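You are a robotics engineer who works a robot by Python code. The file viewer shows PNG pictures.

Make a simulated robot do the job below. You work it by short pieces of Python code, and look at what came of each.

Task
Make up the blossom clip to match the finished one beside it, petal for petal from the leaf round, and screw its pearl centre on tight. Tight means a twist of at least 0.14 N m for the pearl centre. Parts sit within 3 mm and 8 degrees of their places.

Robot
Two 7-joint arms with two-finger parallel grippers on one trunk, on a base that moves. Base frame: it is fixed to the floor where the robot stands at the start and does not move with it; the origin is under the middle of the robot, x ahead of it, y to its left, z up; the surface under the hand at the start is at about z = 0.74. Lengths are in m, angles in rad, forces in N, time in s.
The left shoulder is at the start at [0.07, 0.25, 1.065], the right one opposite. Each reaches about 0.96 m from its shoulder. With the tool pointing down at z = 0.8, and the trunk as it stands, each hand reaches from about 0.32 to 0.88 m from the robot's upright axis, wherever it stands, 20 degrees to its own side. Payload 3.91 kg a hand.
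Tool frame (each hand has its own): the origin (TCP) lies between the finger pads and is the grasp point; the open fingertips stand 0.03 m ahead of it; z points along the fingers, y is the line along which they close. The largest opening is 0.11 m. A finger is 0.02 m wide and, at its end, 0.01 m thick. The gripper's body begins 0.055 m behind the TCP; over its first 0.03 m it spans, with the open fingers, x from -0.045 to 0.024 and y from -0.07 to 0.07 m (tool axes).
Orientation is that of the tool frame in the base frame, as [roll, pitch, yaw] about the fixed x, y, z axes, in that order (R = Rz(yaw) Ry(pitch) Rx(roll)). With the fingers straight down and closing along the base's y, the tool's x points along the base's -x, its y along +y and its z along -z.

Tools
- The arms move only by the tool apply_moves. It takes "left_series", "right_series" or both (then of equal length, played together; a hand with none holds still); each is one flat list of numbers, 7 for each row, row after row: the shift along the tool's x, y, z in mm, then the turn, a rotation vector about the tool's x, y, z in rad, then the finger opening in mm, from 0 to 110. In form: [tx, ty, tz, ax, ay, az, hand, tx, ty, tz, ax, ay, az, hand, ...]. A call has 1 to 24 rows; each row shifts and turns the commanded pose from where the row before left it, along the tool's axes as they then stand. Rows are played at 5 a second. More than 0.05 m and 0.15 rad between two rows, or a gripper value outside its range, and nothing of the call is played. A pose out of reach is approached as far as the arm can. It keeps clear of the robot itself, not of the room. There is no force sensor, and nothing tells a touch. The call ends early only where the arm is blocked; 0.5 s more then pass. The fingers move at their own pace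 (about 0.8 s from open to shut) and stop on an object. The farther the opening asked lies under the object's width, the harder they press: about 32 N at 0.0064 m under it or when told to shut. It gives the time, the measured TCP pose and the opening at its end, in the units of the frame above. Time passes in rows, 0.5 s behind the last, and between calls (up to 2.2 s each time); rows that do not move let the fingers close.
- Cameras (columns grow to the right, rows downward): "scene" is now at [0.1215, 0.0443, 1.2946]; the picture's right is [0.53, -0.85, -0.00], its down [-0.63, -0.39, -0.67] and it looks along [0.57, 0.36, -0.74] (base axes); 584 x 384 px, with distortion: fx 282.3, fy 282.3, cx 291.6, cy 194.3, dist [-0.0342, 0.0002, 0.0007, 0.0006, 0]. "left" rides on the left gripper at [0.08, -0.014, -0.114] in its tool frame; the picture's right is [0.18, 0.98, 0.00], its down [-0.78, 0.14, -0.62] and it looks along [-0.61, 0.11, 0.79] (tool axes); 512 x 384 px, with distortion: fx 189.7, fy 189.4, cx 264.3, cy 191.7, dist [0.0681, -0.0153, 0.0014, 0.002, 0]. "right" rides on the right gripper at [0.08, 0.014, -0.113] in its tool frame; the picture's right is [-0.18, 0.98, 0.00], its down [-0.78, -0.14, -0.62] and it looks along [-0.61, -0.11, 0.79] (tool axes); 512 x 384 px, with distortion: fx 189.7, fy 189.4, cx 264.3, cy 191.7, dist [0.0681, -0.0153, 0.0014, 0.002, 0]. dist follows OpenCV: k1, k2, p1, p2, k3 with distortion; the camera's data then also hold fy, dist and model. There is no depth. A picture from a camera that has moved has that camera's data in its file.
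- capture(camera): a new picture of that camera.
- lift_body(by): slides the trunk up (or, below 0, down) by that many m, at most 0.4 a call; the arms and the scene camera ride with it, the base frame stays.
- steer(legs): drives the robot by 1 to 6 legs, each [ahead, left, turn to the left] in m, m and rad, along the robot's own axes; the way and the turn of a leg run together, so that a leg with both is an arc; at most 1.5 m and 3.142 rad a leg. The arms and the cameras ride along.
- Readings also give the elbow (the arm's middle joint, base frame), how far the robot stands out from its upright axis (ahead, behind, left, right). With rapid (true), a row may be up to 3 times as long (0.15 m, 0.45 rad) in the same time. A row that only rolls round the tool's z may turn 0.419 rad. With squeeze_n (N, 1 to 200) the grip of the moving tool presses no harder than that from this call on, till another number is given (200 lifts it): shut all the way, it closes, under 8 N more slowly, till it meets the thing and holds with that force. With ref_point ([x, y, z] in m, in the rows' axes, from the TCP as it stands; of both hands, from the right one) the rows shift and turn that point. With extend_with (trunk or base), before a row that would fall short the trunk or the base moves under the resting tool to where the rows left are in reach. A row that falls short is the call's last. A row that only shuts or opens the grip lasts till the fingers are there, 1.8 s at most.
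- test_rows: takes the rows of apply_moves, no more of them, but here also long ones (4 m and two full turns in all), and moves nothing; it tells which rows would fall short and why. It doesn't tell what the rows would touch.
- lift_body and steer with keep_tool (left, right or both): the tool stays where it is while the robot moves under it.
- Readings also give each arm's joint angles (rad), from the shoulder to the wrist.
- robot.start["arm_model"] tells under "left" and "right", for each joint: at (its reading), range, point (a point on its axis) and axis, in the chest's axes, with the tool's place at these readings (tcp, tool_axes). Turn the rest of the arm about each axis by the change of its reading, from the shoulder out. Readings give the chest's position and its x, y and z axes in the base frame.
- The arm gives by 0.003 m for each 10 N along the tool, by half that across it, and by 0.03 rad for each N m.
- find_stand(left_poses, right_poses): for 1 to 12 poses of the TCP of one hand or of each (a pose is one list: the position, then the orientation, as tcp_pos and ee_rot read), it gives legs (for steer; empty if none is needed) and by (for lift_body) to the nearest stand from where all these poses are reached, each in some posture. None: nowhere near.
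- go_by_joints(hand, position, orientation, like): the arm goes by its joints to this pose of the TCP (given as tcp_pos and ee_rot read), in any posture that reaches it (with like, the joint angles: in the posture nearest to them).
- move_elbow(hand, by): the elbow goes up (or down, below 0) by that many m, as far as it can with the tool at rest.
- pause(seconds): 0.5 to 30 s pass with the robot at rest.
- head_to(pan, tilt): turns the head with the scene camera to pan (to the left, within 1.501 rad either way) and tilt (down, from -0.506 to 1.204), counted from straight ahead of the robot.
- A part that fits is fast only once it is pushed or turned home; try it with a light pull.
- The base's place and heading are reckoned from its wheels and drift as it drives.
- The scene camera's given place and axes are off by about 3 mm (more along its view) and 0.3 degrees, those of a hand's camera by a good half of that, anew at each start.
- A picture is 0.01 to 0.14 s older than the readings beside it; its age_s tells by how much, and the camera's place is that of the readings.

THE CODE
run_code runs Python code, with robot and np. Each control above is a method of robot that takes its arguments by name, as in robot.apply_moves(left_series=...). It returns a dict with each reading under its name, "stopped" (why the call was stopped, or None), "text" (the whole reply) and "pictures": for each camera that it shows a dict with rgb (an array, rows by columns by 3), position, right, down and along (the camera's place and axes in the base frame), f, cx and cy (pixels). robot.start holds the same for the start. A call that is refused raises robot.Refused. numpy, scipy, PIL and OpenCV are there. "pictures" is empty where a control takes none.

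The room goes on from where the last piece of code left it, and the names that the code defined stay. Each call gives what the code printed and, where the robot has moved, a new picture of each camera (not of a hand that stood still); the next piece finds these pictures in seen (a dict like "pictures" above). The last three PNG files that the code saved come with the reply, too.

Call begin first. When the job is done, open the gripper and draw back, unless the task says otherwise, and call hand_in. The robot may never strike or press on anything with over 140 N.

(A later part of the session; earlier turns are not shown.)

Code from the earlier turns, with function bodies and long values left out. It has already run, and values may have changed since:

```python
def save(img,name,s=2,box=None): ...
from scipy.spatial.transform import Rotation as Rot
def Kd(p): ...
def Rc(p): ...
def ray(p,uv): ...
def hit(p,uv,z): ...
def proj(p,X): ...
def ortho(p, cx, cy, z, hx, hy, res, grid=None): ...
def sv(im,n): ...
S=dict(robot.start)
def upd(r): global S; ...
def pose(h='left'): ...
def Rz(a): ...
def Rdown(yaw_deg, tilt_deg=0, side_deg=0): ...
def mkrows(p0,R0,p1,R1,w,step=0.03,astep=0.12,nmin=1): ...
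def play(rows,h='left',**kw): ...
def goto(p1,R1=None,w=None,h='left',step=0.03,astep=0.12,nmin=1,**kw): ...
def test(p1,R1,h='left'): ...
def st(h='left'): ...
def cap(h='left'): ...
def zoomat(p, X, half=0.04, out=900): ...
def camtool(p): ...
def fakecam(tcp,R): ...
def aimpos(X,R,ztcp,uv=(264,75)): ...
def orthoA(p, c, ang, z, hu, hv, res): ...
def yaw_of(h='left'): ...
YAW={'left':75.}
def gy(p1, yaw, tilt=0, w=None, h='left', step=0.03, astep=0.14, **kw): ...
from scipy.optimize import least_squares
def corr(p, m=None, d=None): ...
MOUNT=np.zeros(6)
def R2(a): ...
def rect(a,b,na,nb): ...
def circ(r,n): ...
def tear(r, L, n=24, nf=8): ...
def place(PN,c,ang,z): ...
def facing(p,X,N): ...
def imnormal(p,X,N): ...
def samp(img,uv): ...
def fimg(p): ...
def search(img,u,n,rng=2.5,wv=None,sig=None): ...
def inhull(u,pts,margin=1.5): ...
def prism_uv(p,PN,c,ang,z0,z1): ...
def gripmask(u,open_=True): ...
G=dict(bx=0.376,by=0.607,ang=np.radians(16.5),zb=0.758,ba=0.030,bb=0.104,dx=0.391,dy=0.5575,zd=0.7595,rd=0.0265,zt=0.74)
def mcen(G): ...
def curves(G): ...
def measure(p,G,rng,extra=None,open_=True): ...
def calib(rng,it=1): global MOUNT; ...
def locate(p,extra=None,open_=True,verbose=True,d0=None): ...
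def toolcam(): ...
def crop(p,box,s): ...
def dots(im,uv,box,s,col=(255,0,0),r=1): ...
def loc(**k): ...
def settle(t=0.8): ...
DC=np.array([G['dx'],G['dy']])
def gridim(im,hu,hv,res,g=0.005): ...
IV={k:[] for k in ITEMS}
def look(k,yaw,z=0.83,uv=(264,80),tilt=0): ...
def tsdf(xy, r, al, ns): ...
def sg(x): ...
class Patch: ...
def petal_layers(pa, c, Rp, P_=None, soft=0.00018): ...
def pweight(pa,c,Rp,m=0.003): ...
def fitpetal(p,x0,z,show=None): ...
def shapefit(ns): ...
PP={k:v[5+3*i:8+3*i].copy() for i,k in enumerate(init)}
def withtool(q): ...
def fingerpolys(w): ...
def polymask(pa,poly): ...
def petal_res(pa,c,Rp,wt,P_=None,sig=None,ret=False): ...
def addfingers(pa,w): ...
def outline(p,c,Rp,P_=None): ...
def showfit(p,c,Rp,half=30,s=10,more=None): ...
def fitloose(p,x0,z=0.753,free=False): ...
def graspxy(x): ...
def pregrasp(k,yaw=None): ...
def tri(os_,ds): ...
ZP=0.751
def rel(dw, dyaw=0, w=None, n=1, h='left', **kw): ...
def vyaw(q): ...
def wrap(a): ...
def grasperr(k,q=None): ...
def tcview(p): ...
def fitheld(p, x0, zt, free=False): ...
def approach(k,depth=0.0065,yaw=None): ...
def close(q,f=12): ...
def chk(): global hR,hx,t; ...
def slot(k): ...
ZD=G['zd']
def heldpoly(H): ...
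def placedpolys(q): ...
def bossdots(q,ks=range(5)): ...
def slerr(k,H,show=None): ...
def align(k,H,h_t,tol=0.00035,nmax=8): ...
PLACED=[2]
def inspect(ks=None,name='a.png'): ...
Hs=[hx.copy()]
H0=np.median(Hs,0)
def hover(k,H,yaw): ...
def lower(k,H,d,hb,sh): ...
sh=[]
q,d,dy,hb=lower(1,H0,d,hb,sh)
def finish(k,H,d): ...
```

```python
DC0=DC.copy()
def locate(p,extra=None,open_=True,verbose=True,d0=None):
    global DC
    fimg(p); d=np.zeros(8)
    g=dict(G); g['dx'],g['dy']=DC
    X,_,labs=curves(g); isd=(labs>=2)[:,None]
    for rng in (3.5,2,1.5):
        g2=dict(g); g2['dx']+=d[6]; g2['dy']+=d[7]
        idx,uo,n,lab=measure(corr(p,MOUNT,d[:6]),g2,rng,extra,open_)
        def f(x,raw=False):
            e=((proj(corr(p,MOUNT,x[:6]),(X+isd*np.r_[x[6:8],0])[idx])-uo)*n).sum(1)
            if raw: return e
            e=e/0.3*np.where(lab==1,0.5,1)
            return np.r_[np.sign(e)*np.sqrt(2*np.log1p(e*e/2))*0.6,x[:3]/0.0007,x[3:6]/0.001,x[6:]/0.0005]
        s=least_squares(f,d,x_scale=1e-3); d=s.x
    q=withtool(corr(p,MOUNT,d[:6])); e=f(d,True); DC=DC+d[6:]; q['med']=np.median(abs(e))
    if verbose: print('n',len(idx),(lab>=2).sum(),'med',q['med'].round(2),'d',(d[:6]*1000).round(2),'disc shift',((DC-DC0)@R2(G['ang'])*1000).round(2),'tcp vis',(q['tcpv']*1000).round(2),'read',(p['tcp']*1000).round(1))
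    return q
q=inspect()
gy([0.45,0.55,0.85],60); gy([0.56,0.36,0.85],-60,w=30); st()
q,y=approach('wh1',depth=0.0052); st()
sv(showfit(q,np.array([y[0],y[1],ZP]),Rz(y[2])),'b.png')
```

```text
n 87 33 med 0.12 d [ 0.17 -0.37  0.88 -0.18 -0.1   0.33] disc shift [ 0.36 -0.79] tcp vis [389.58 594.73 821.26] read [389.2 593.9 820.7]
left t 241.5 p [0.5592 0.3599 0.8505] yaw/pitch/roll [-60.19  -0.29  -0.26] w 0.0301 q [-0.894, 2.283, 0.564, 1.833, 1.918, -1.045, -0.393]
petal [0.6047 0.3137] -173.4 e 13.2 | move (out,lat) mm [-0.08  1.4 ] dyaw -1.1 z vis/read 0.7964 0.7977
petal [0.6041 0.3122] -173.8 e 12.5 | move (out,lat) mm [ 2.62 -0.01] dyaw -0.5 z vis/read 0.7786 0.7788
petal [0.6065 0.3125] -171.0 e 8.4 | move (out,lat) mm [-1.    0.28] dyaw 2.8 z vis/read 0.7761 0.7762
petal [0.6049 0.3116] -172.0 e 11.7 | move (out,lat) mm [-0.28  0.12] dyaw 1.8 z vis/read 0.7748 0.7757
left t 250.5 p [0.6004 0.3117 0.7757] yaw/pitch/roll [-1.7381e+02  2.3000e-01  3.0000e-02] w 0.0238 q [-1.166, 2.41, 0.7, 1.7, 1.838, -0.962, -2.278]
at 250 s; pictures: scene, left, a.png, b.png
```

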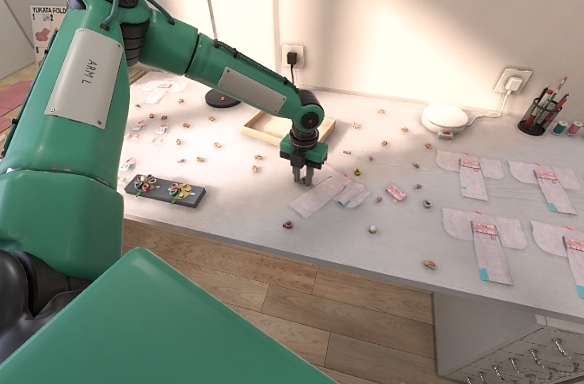

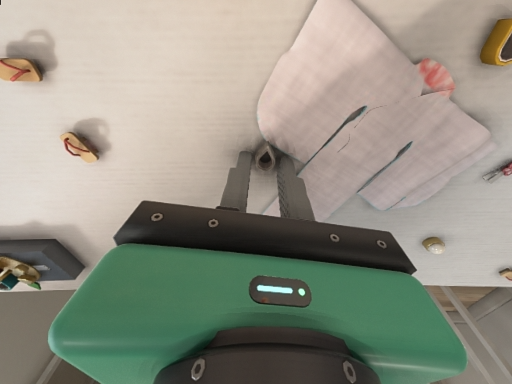

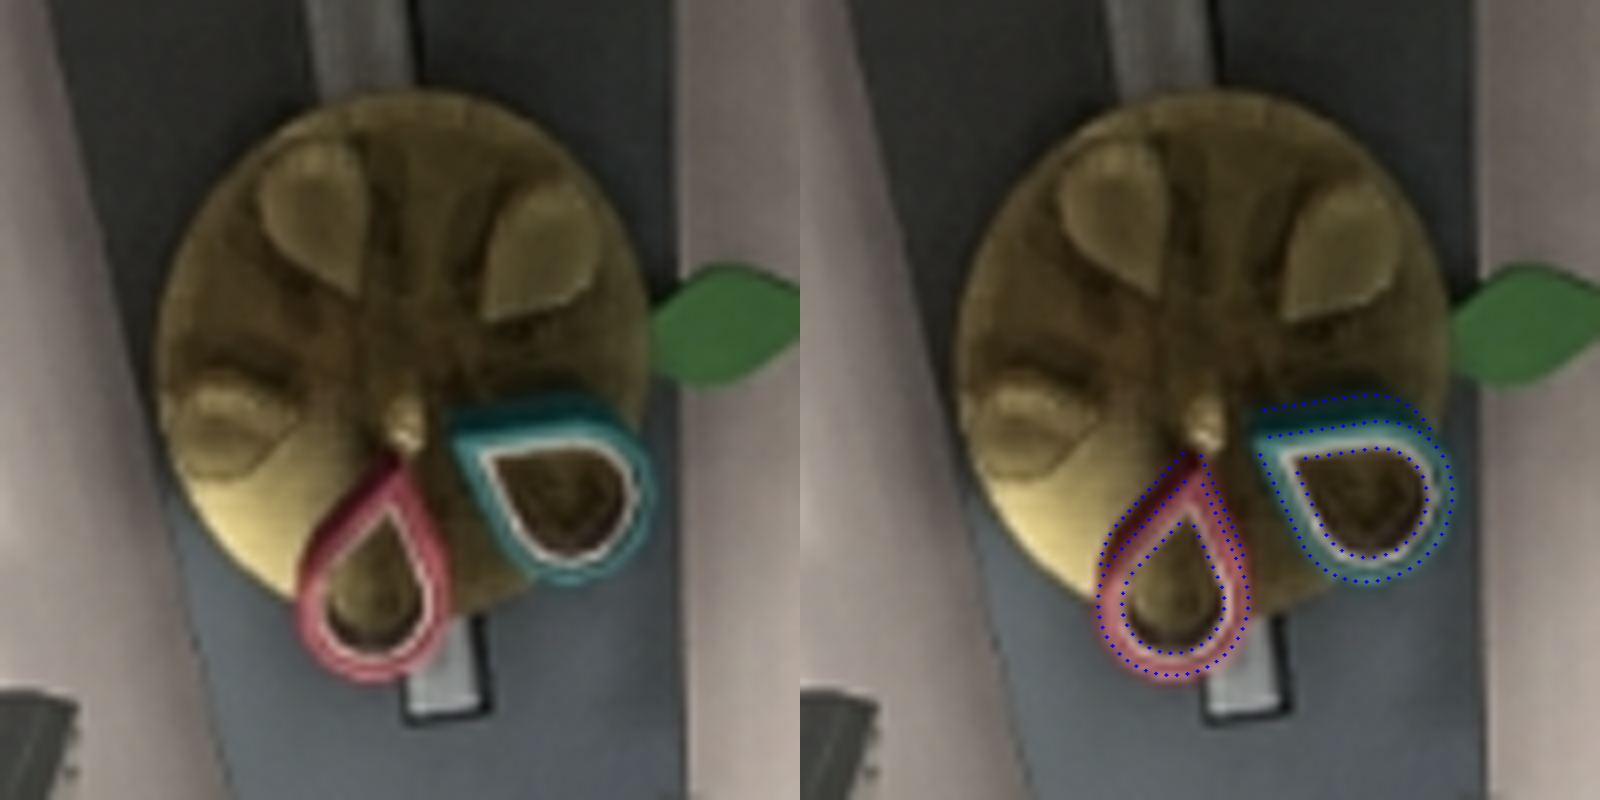

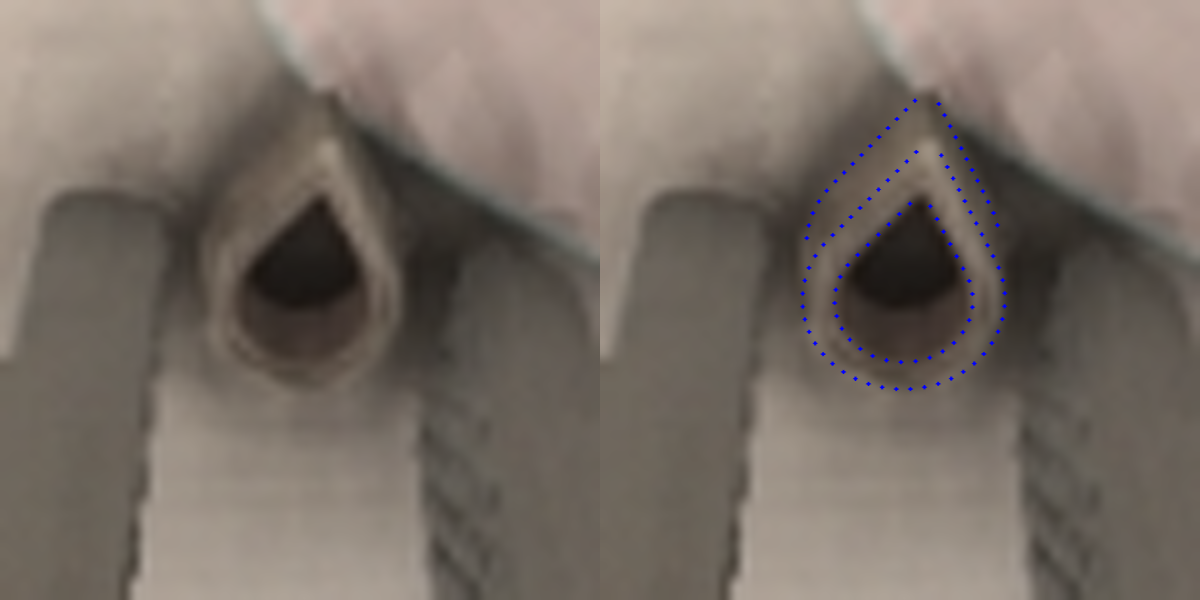

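```python
hx,hR,t,zt=close(q); Hs=[hx.copy()]; ims=[showfit(t,hx[[0,1,3]],hR,22,8)]
def chk():
    global hx,hR,t
    g=cap(); print('t',S['t'],end=' ')
    if g['w']<0.012: print('LOST',g['w']); return False
    hx,hR,t=fitheld(g,hx,zt); ims.append(showfit(t,hx[[0,1,3]],hR,22,8)); Hs.append(hx.copy()); return True
rel([0,0,0.008],n=3); settle(0.5); ok=chk()
if ok: gy([0.53,0.40,0.788],-140,step=0.02,astep=0.1); settle(0.5); ok=chk(); st()
if ok: gy([0.49,0.46,0.788],-40,step=0.02,astep=0.1); settle(0.5); ok=chk(); st()
if ok: gy([0.48,0.53,0.788],17,step=0.02,astep=0.1); settle(0.5); ok=chk(); st()
ims+=[ims[0]*0]*(6-len(ims))
sv(np.vstack([np.hstack(ims[:2]),np.hstack(ims[2:4]),np.hstack(ims[4:6])]),'a.png')
```

```text
held: x,y,z mm [ 4.91  0.47 24.55] turn 3.2 tilts [0. 0.] e 9.2 w 0.0171
t 255.3 held: x,y,z mm [ 4.94  0.56 24.55] turn -0.4 tilts [0. 0.] e 9.2 w 0.0171
t 257.6 held: x,y,z mm [ 4.62  0.34 24.55] turn 2.5 tilts [0. 0.] e 11.4 w 0.0171
left t 257.6 p [0.5294 0.399  0.7885] yaw/pitch/roll [-140.01    0.29   -0.32] w 0.0171 q [-0.951, 2.183, 0.489, 1.881, 1.766, -0.962, -1.768]
t 262.2 held: x,y,z mm [ 3.79  0.32 24.55] turn 2.9 tilts [0. 0.] e 11.0 w 0.0171
left t 262.2 p [0.4883 0.4607 0.7869] yaw/pitch/roll [-39.91  -0.17  -0.32] w 0.0171 q [-0.745, 2.075, 0.241, 1.927, 1.772, -0.927, -0.157]
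t 265.1 held: x,y,z mm [ 4.34  0.52 24.55] turn 3.4 tilts [0. 0.] e 16.4 w 0.0171
left t 265.1 p [0.4796 0.5287 0.7886] yaw/pitch/roll [17.17 -0.11  0.03] w 0.0171 q [-0.614, 2.023, 0.07, 1.836, 1.829, -0.925, 0.637]
at 265 s; pictures: scene, left, a.png
```

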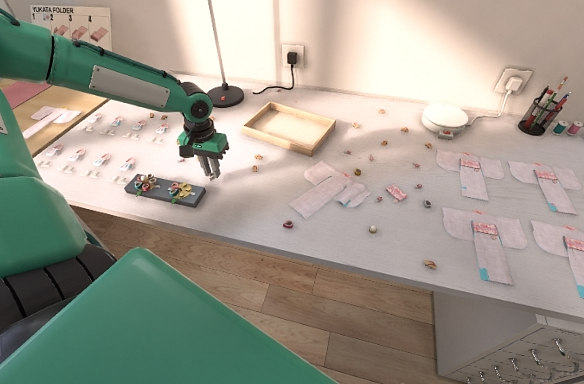

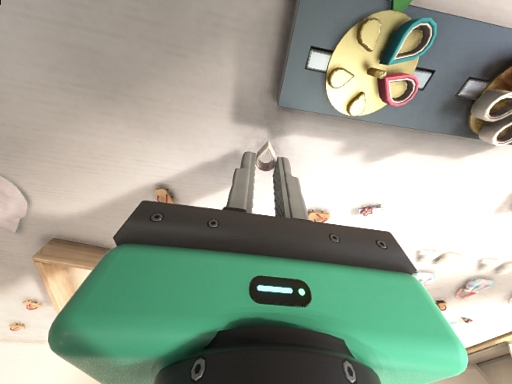

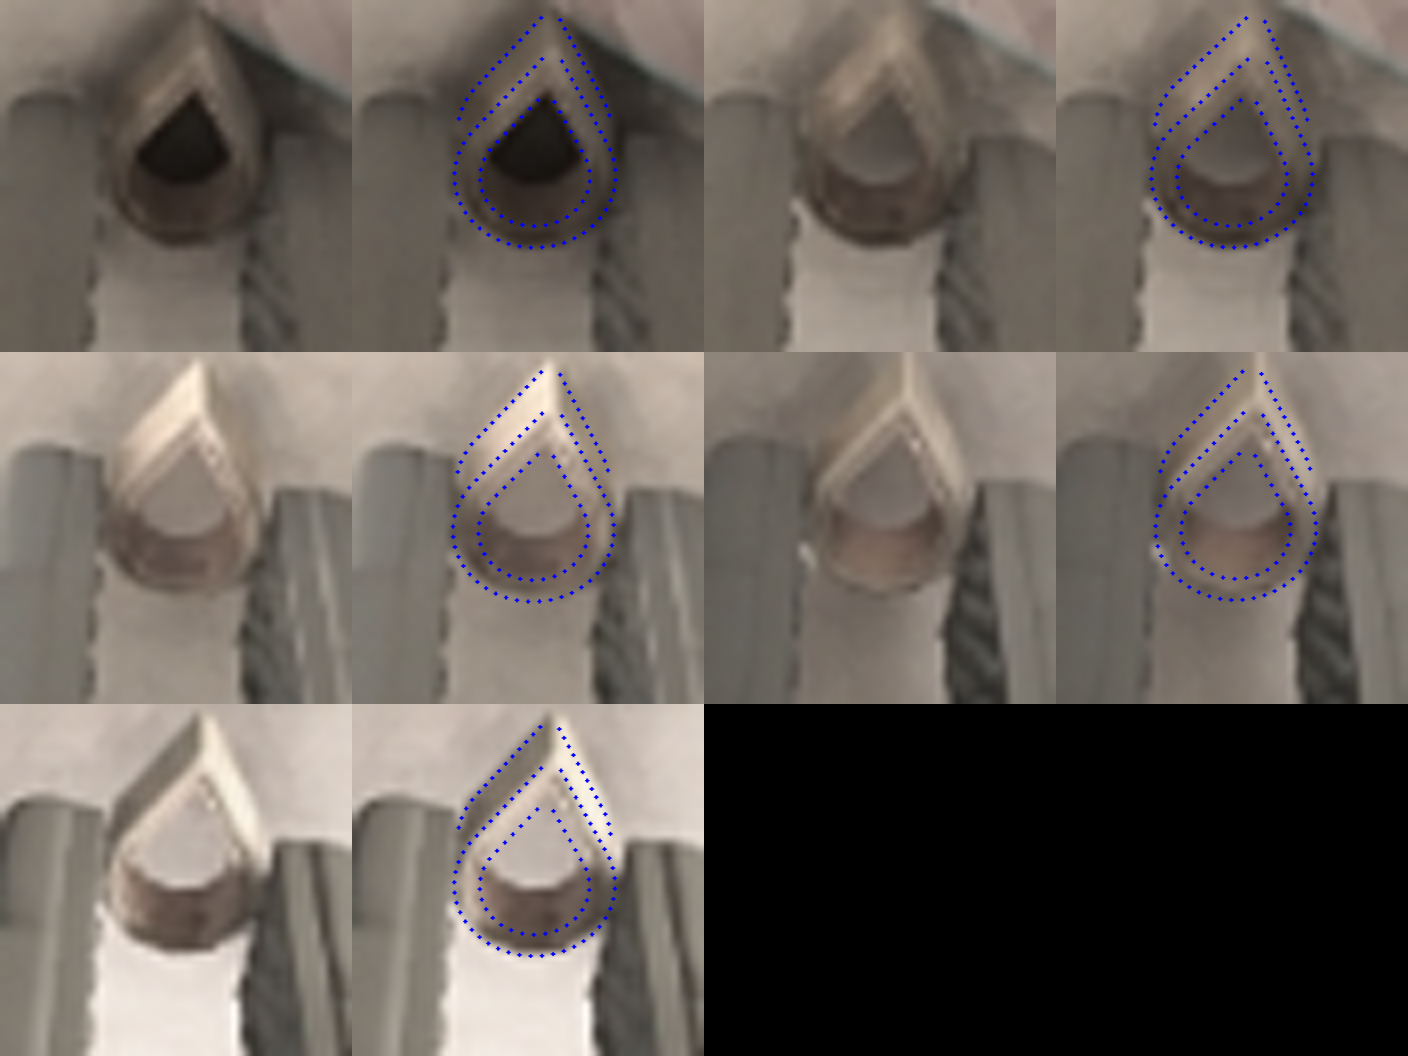

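```python
H0=np.array([0.00485,0.00047,np.radians(2.2),zt,0,0])
q,d,dy,hb=hover(0,H0,17.3); st(); print(((DC-DC0)@R2(G['ang'])*1000).round(2),q['med'])
sh=[]
if np.linalg.norm(d)<0.0005:
    rel([0,0,0.0042-hb],n=2); settle(0.7)
q,d,dy,hb=slerr(0,H0,sh); sv(sh[0],'a.png')
```

```text
t 268.5 move (out,lat) mm [0.94 1.16] dyaw -0.4 bottom above disc mm 22.29 tilt [-0.   0.1] tcp z vis/read 0.8184 0.8189 w 0.0171
t 270.2 move (out,lat) mm [0.75 0.57] dyaw 0.1 bottom above disc mm 12.78 tilt [0. 0.] tcp z vis/read 0.8089 0.8099 w 0.0171
t 271.6 move (out,lat) mm [ 0.07 -0.01] dyaw 0.1 bottom above disc mm 8.38 tilt [-0.   0.1] tcp z vis/read 0.8045 0.8041 w 0.0171
t 272.9 move (out,lat) mm [ 0.08 -0.07] dyaw 0.0 bottom above disc mm 6.76 tilt [-0.  0.] tcp z vis/read 0.8029 0.8034 w 0.0171
left t 272.9 p [0.4138 0.5638 0.8034] yaw/pitch/roll [14.99 -0.11 -0.03] w 0.0171 q [-0.143, 1.937, -0.363, 1.941, 1.77, -0.974, 0.527]
[ 0.54 -0.62] 0.12888162429934313
t 274.2 move (out,lat) mm [ 0.24 -0.39] dyaw 0.1 bottom above disc mm 4.31 tilt [0.1 0.1] tcp z vis/read 0.8004 0.8 w 0.0171
at 274 s; pictures: scene, left, a.png
```

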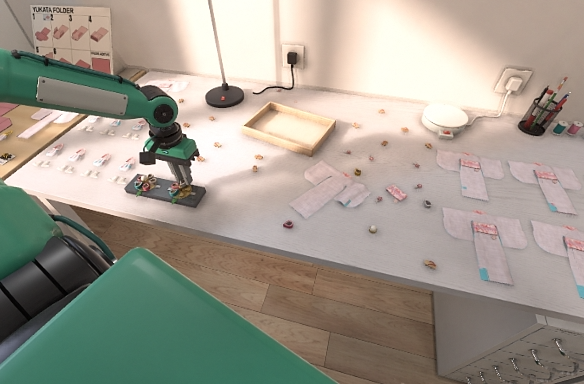

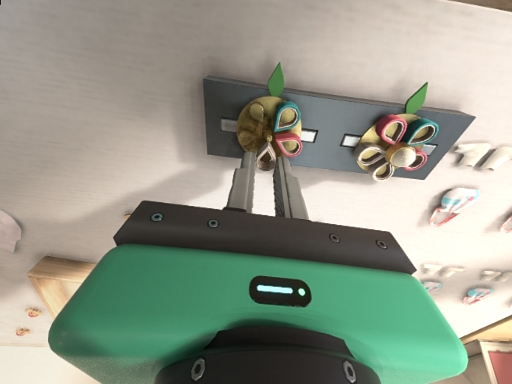

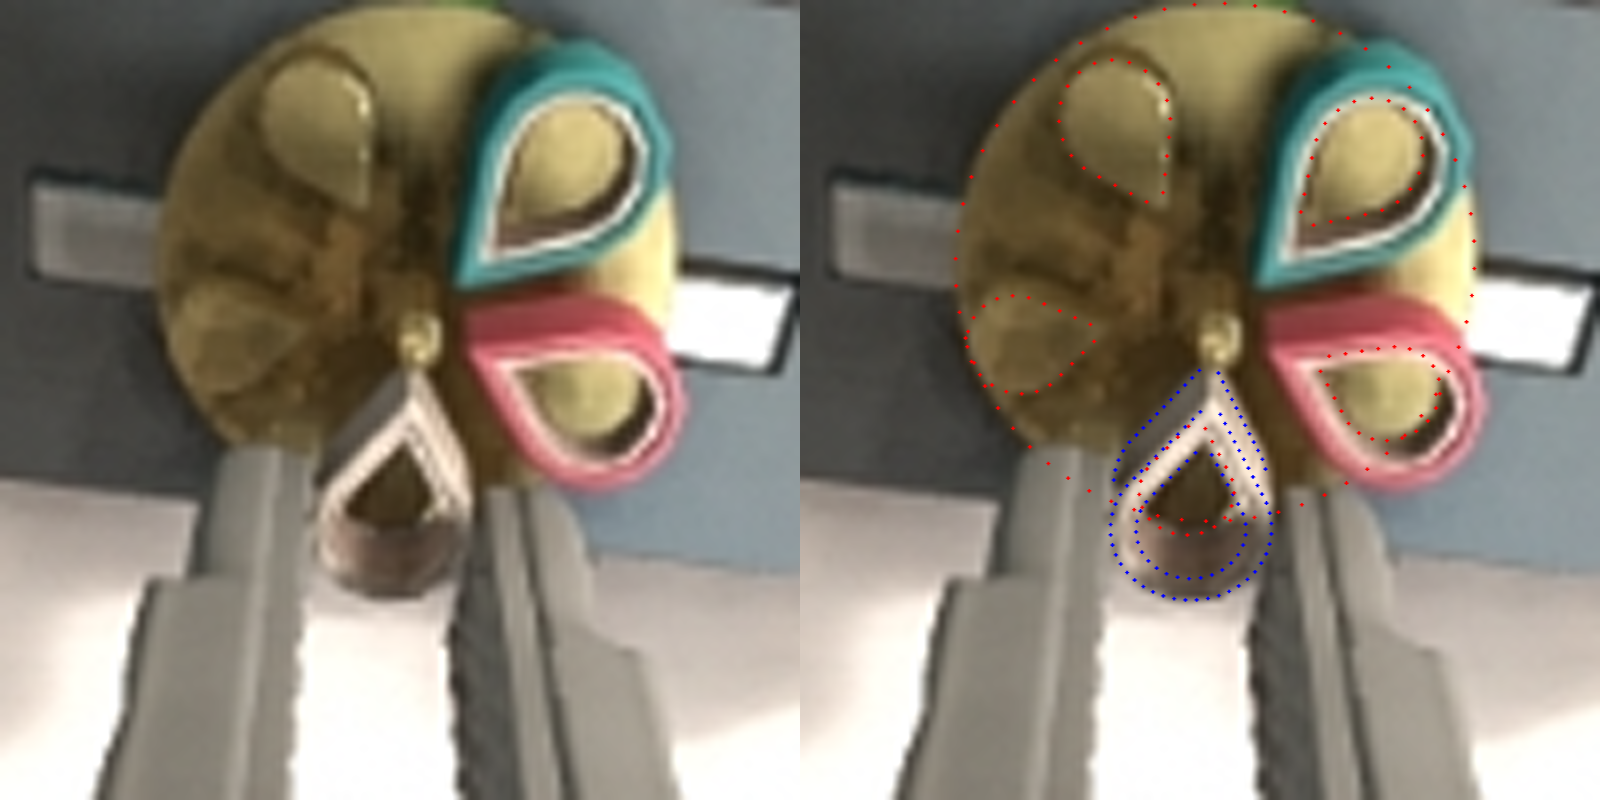

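```python
sh=[]; q,d,dy,hb=lower(0,H0,d,hb,sh); sv(sh[-1],'b.png')
if hb<0.0008: q=finish(0,H0,d)
```

```text
t 275.8 move (out,lat) mm [-0.4  -0.23] dyaw 0.1 bottom above disc mm 1.61 tilt [ 0.1 -0.1] tcp z vis/read 0.7977 0.7983 w 0.0171
t 277.6 move (out,lat) mm [-0.01 -0.08] dyaw 0.1 bottom above disc mm -0.51 tilt [ 0.  -0.2] tcp z vis/read 0.7956 0.7957 w 0.0171
t 278.9 move (out,lat) mm [ 0.3  -0.33] dyaw 0.1 bottom above disc mm -0.59 tilt [ 0.3 -0.1] tcp z vis/read 0.7955 0.7954 w 0.0171
w 0.0211
n 112 23 med 0.1 d [ 0.42 -1.   -0.77 -0.65 -0.2  -0.06] disc shift [ 0.44 -0.39] tcp vis [425.6  567.29 823.9 ] read [425.7 567.4 823.6]
at 284 s; pictures: scene, left, b.png, a.png
```

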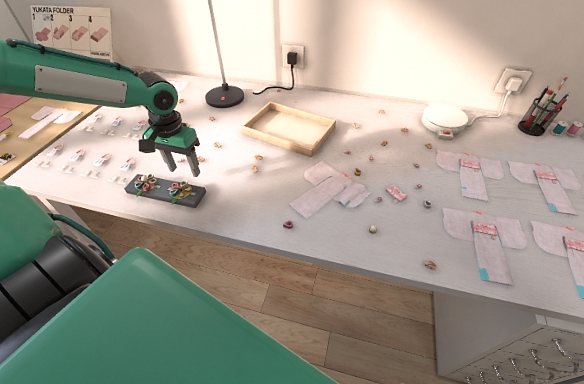

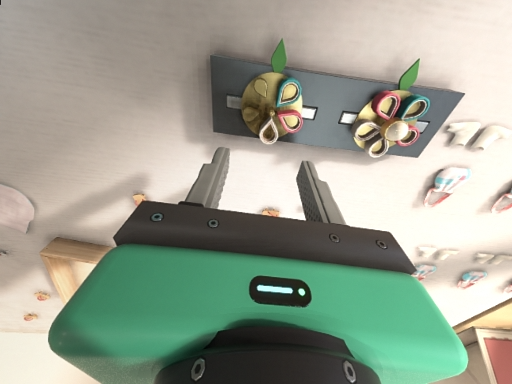

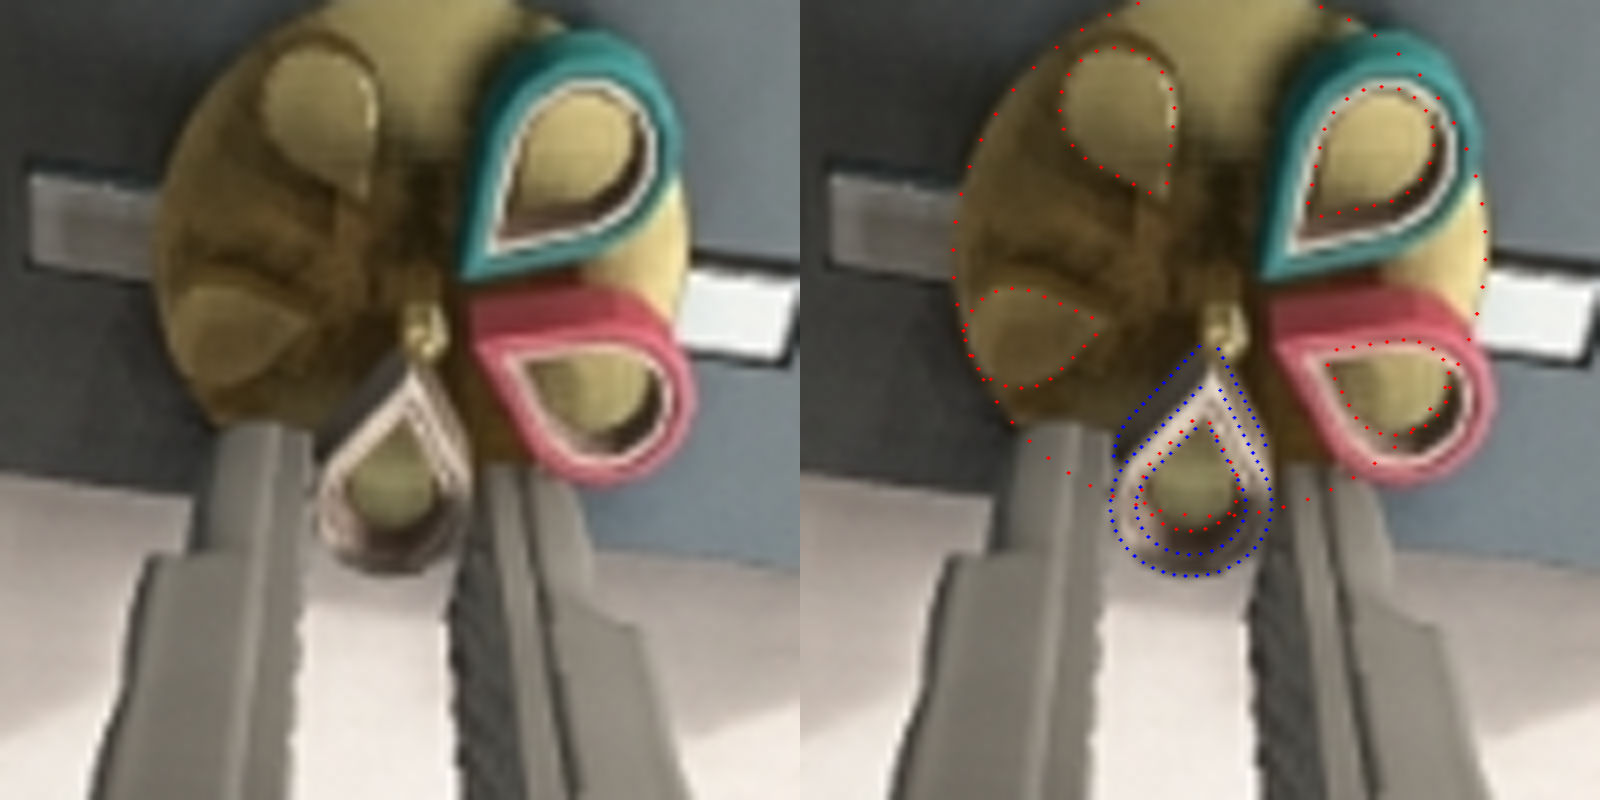

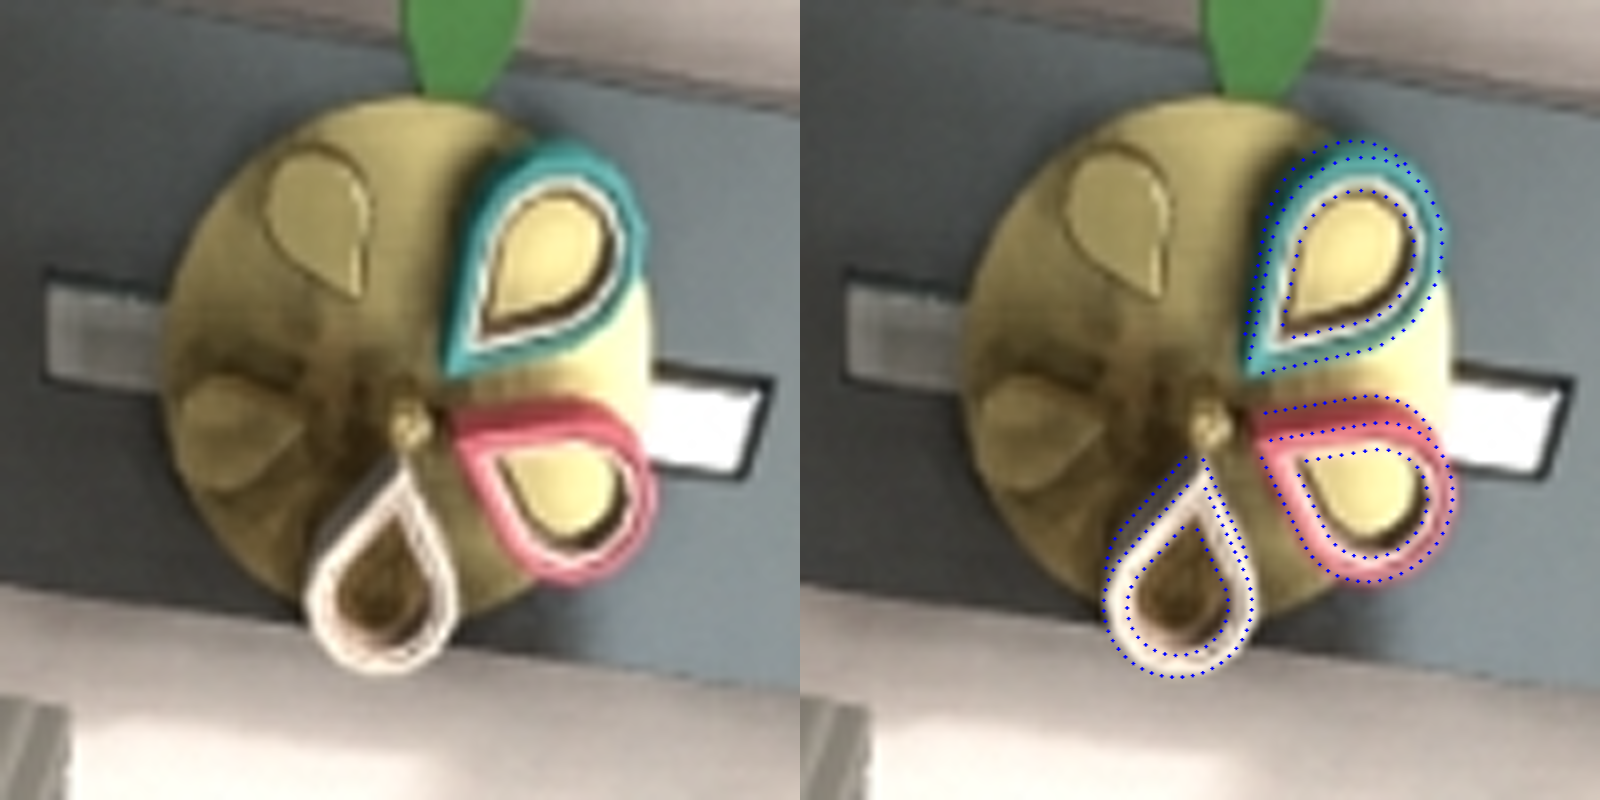

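```python
gy([0.47,0.52,0.86],0); print(S['left_elbow'])
r=upd(robot.move_elbow(hand='left',by=1.13-S['left_elbow'][2])); st(); print(S['left_elbow'])
gy([0.62,0.2,0.85],-70,w=30); st()
print(test([0.695,-0.004,0.78],Rdown(-128)))
q,y=approach('wh2',depth=0.0052); st()
sv(showfit(q,np.array([y[0],y[1],ZP]),Rz(y[2])),'b.png')
```

```text
[0.1511, 0.616, 1.2081]
left t 285.6 p [0.4694 0.519  0.8592] yaw/pitch/roll [-0.03  0.34  0.44] w 0.0605 q [-0.45, 1.806, 0.257, 1.904, 1.703, -1.318, 0.398]
[0.1283, 0.6377, 1.1447]
left t 289.1 p [0.6203 0.2035 0.852 ] yaw/pitch/roll [-6.913e+01 -2.900e-01 -3.000e-02] w 0.0303 q [-1.152, 2.557, 0.902, 1.67, 1.904, -1.127, -0.314]
left hand would fall short: row 1, 2, 3, 4 (row 1: joint 1, 2 at its end (1 is at the shoulder); short by 0.056 m and 0.244 rad; another posture of the arm reaches the last pose; with extend_with the robot looks for a place from which the rows are in reach)
petal [ 6.984e-01 -3.000e-04] -127.4 e 1.1 | move (out,lat) mm [116.31 186.79] dyaw -57.3 z vis/read 0.852 0.8511
petal [ 0.7004 -0.    ] -129.6 e 1.0 | move (out,lat) mm [108.34 191.62] dyaw -59.0 z vis/read 0.852 0.8513
petal [7.005e-01 2.000e-04] -129.7 e 1.0 | move (out,lat) mm [108.77 190.91] dyaw -58.7 z vis/read 0.852 0.8506
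petal [0.702  0.0009] -130.5 e 1.2 | move (out,lat) mm [103.74 193.29] dyaw -59.6 z vis/read 0.8522 0.851
petal [0.7026 0.0011] -130.7 e 1.1 | move (out,lat) mm [102.6 193.9] dyaw -59.8 z vis/read 0.8522 0.8509
petal [0.7029 0.0012] -135.8 e 1.1 | move (out,lat) mm [ 83.08 201.43] dyaw -65.0 z vis/read 0.8512 0.8491
left t 295.9 p [0.6189 0.1995 0.8491] yaw/pitch/roll [-70.97  -0.86   0.21] w 0.0244 q [-1.155, 2.562, 0.908, 1.674, 1.899, -1.117, -0.333]
at 296 s; pictures: scene, left, b.png
```

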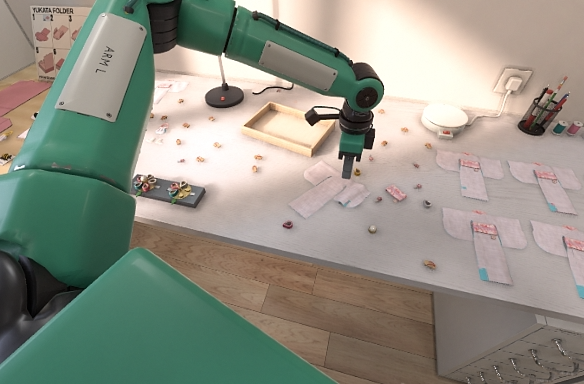

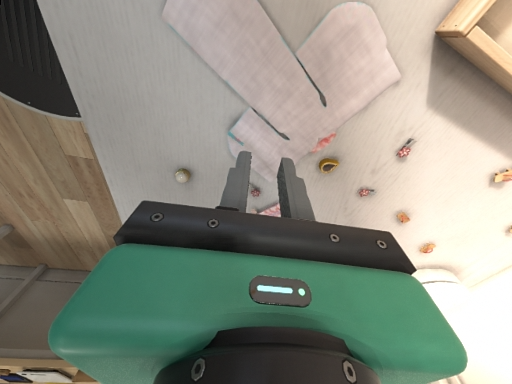

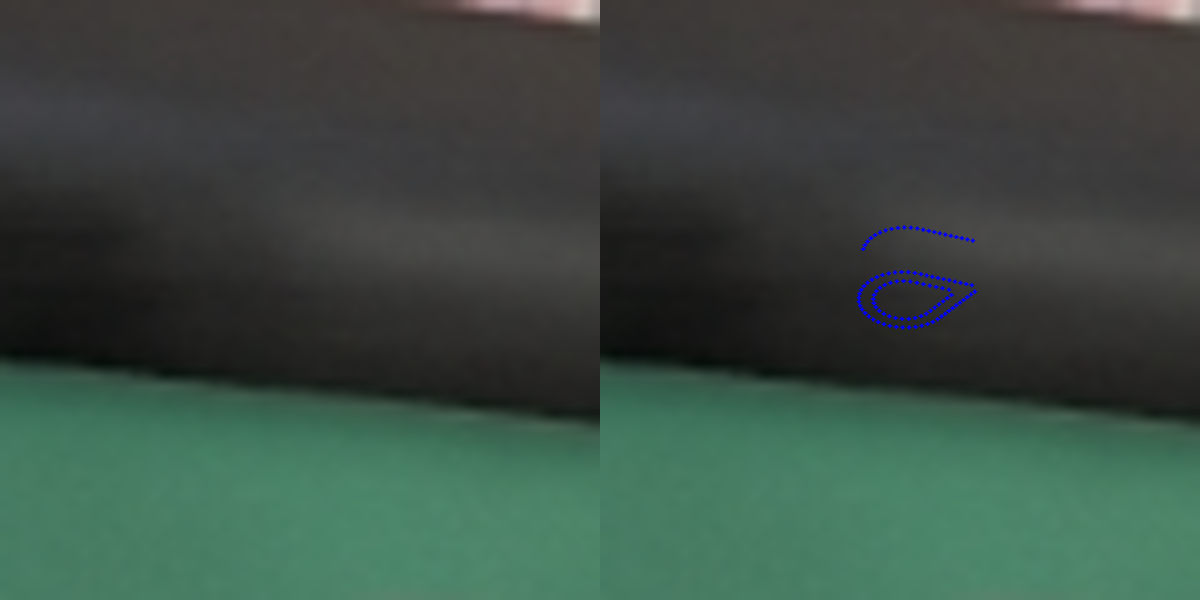

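```python
print(S['text'][:400])
PP['wh2']=fitloose(IV['wh2'][-1],[0.6981,-0.0001,np.radians(-127.9)],ZP)[0][:3]
def play(rows,h='left',**kw):
    r=None
    for i in range(0,len(rows),24):
        r=upd(robot.apply_moves(**{h+'_series':[float(x) for row in rows[i:i+24] for x in row]},**kw))
        if r.get('stopped') or 'short' in r['text']: raise RuntimeError(r['text'][:600])
    return r
_grasperr=grasperr
def grasperr(k,q=None):
    old=PP[k].copy(); out=_grasperr(k,q)
    if np.linalg.norm(out[2])>0.006 or abs(out[3])>8:
        PP[k]=old; raise RuntimeError('large error')
    return out
YAW['left']=-71
gy([0.52,0.40,0.92],-40); st()
r=upd(robot.go_by_joints(hand='left',position=[0.52,0.40,0.92],orientation=list(Rot.from_matrix(Rdown(-40)).as_euler('xyz')),like=[1.05,1.15,-0.95,1.85,1.45,-1.8,0.0])); print(r['text']); st()
```

```text
taken
left t 298.0 p [0.5197 0.3984 0.9218] yaw/pitch/roll [-40.08  -0.69   0.15] w 0.0244 q [-0.726, 2.063, 0.632, 1.932, 1.861, -1.293, -0.063]
t: 303.2
left_tcp_pos: [0.5202, 0.4005, 0.9197]
left_ee_rot: [-3.139, 0.003, 2.447]
left_width: 0.0244
left_joint angles: [1.114, 1.157, -0.876, 1.923, 1.492, -1.88, -0.003]
left_elbow: [0.2323, 0.6095, 0.9982]
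right_tcp_pos: [0.4473, -0.3604, 1.0285]
right_ee_rot: [-3.139, -0.001, -3.141]
right_width: 0.1101
right_joint angles: [1.829, 1.246, -1.414, 2.094, -1.29, 1.873, -2.244]
right_elbow: [0.2101, -0.6227, 1.1027]
trunk travel left (down, up): [-0.5, 0.44]
robot x, y, heading: [0.0004, -0.0004, -0.001]
stands out: [0.575, 0.29, 0.693, 0.698]
chest position: [0.0035, -0.0001, 1.0644]
chest axes: [[1.0, 0.0, -0.003], [0.0, 1.0, -0.0001], [0.003, 0.0001, 1.0]]
head pan, tilt: [0.56, 0.831]
left t 303.2 p [0.5202 0.4005 0.9197] yaw/pitch/roll [-39.8   -0.17  -0.15] w 0.0244 q [1.114, 1.157, -0.876, 1.923, 1.492, -1.88, -0.003]
at 303 s; pictures: scene, left
```

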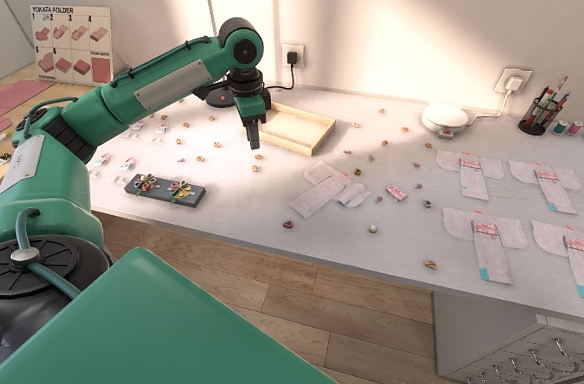

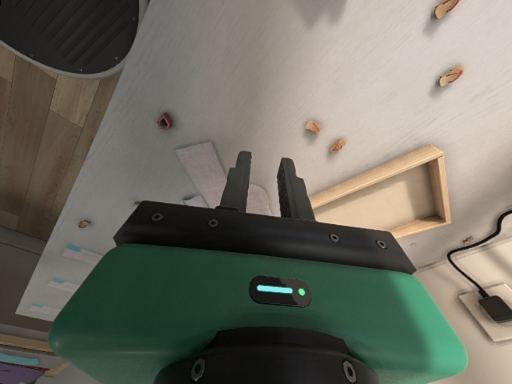

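```python
YAW['left']=-40
gy([0.62,0.2,0.85],-80,w=30); st()
tt=test([0.695,-0.004,0.78],Rdown(-128)); print(tt); assert 'every row' in tt
q,y=approach('wh2',depth=0.0052); st()
sv(showfit(q,np.array([y[0],y[1],ZP]),Rz(y[2])),'b.png')
```

```text
left t 305.4 p [0.6181 0.1985 0.8488] yaw/pitch/roll [-80.25   0.34  -0.32] w 0.0303 q [1.258, 0.656, -1.187, 1.665, 1.337, -1.784, -0.463]
every row is in reach
petal [ 6.978e-01 -3.000e-04] -127.9 e 9.2 | move (out,lat) mm [0.8  0.74] dyaw 0.2 z vis/read 0.7937 0.793
petal [ 6.977e-01 -3.000e-04] -127.9 e 8.0 | move (out,lat) mm [0.12 0.76] dyaw 0.3 z vis/read 0.78 0.7791
petal [ 0.6969 -0.0018] -128.5 e 7.4 | move (out,lat) mm [0.05 0.65] dyaw -0.6 z vis/read 0.7778 0.7771
petal [ 6.977e-01 -1.000e-04] -127.9 e 6.2 | move (out,lat) mm [0.   0.36] dyaw -0.0 z vis/read 0.7761 0.7749
left t 313.6 p [ 0.6957 -0.0044  0.7749] yaw/pitch/roll [-1.278e+02  6.000e-02 -3.000e-02] w 0.0245 q [1.312, 0.129, -1.365, 1.096, 1.262, -1.599, -1.297]
at 314 s; pictures: scene, left, b.png
```

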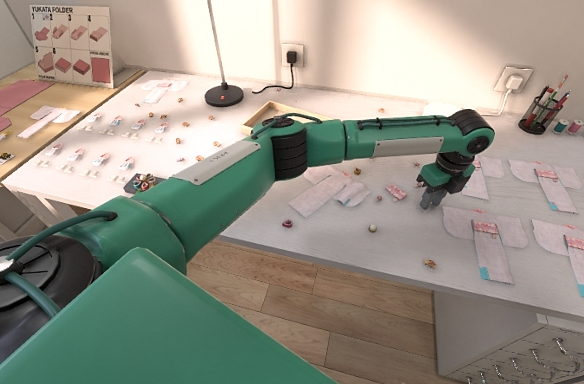

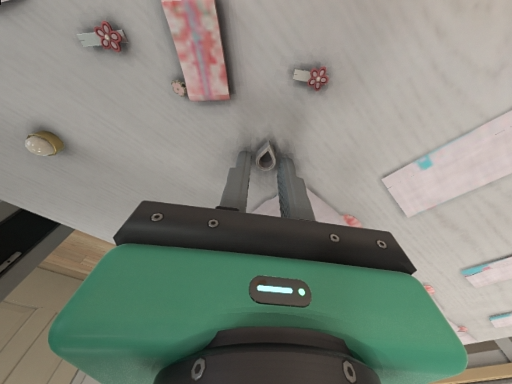

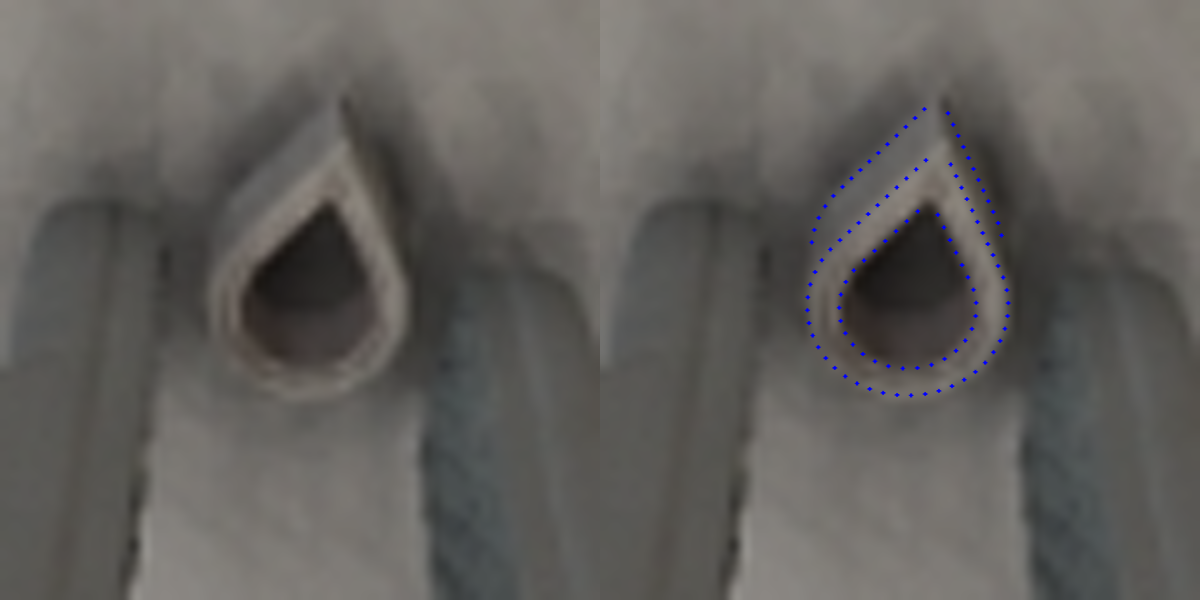

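```python
hx,hR,t,zt=close(q); Hs=[hx.copy()]; ims=[showfit(t,hx[[0,1,3]],hR,22,8)]
rel([0,0,0.008],n=3); settle(0.5); ok=chk()
if ok: gy([0.69,0.0,0.80],-128,step=0.02); gy([0.60,0.12,0.80],-100,step=0.02,astep=0.1); settle(0.5); ok=chk(); st()
if ok: gy([0.52,0.38,0.80],-55,step=0.02,astep=0.1); settle(0.5); ok=chk(); st()
if ok: gy([0.47,0.50,0.80],-55,step=0.02,astep=0.1); settle(0.5); ok=chk(); st()
ims+=[ims[0]*0]*(6-len(ims))
sv(np.vstack([np.hstack(ims[:2]),np.hstack(ims[2:4]),np.hstack(ims[4:6])]),'a.png')
```

```text
held: x,y,z mm [ 5.04  0.31 24.58] turn 0.4 tilts [0. 0.] e 9.3 w 0.0172
t 317.5 held: x,y,z mm [ 5.16  0.21 24.58] turn 0.4 tilts [0. 0.] e 8.8 w 0.0172
t 320.8 held: x,y,z mm [ 4.98  0.22 24.58] turn -2.3 tilts [0. 0.] e 11.2 w 0.0172
left t 320.8 p [0.5983 0.1183 0.8037] yaw/pitch/roll [-100.13    0.46   -0.38] w 0.0172 q [1.222, 0.524, -1.274, 1.674, 1.278, -1.719, -0.663]
t 325.2 held: x,y,z mm [ 4.79  0.43 24.58] turn 4.1 tilts [0. 0.] e 10.7 w 0.0172
left t 325.2 p [0.5207 0.3815 0.7942] yaw/pitch/roll [-54.92  -0.23  -0.09] w 0.0172 q [1.026, 1.161, -1.112, 1.929, 1.36, -1.593, -0.243]
t 327.5 held: x,y,z mm [ 4.16  0.4  24.58] turn 0.5 tilts [0. 0.] e 12.4 w 0.0172
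left t 327.5 p [0.4686 0.4987 0.8001] yaw/pitch/roll [-54.92  -0.23  -0.09] w 0.0172 q [0.942, 1.45, -1.094, 1.923, 1.456, -1.452, -0.497]
at 327 s; pictures: scene, left, a.png
```

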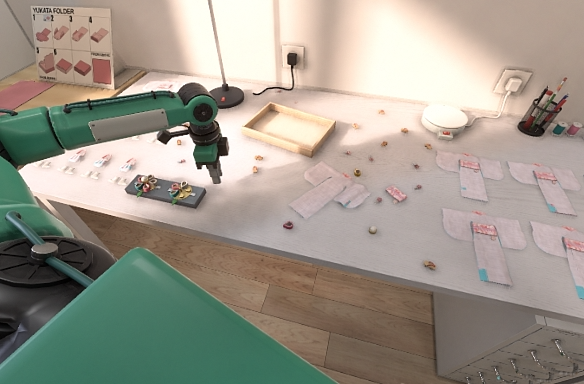

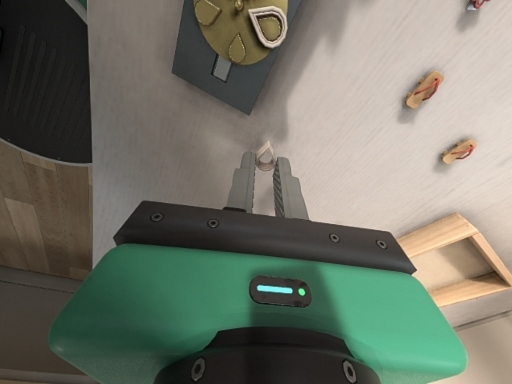

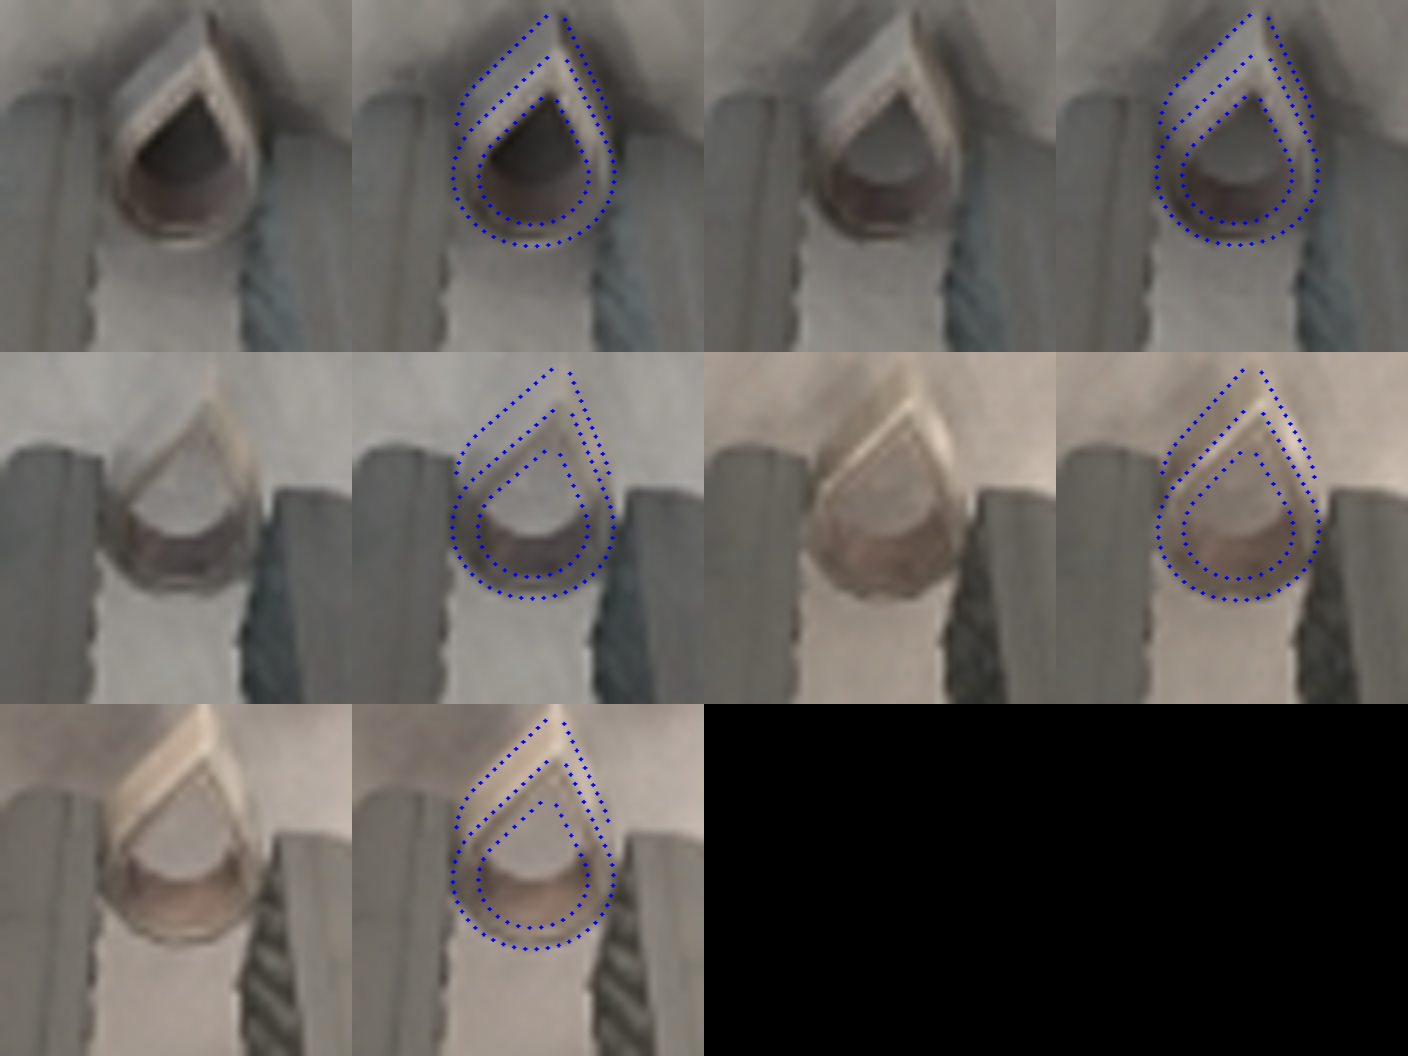

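```python
H0=np.array([0.00505,0.00038,np.radians(0.4),zt,0,0])
q,d,dy,hb=hover(4,H0,-54.7); st(); print(((DC-DC0)@R2(G['ang'])*1000).round(2),q['med'])
sh=[]
if np.linalg.norm(d)<0.0005:
    rel([0,0,0.0042-hb],n=2); settle(0.7)
q,d,dy,hb=slerr(4,H0,sh); sv(sh[0],'a.png')
```

```text
t 330.2 move (out,lat) mm [ 0.41 -0.62] dyaw -0.0 bottom above disc mm 20.64 tilt [-0.2 -0.3] tcp z vis/read 0.8168 0.8163 w 0.0172
t 331.9 move (out,lat) mm [-0.68 -0.05] dyaw -0.1 bottom above disc mm 13.38 tilt [-0.2 -0.1] tcp z vis/read 0.8096 0.8105 w 0.0172
t 333.5 move (out,lat) mm [0.13 0.13] dyaw -0.0 bottom above disc mm 7.13 tilt [-0.2 -0.3] tcp z vis/read 0.8033 0.8038 w 0.0172
left t 333.5 p [0.4033 0.536  0.8038] yaw/pitch/roll [-55.04  -0.17   0.26] w 0.0172 q [0.881, 1.667, -1.121, 2.026, 1.518, -1.326, -0.581]
[ 0.08 -0.44] 0.09362419669955178
t 335.1 move (out,lat) mm [-0.51 -0.26] dyaw -0.1 bottom above disc mm 4.25 tilt [-0.1 -0.2] tcp z vis/read 0.8004 0.801 w 0.0172
at 335 s; pictures: scene, left, a.png
```

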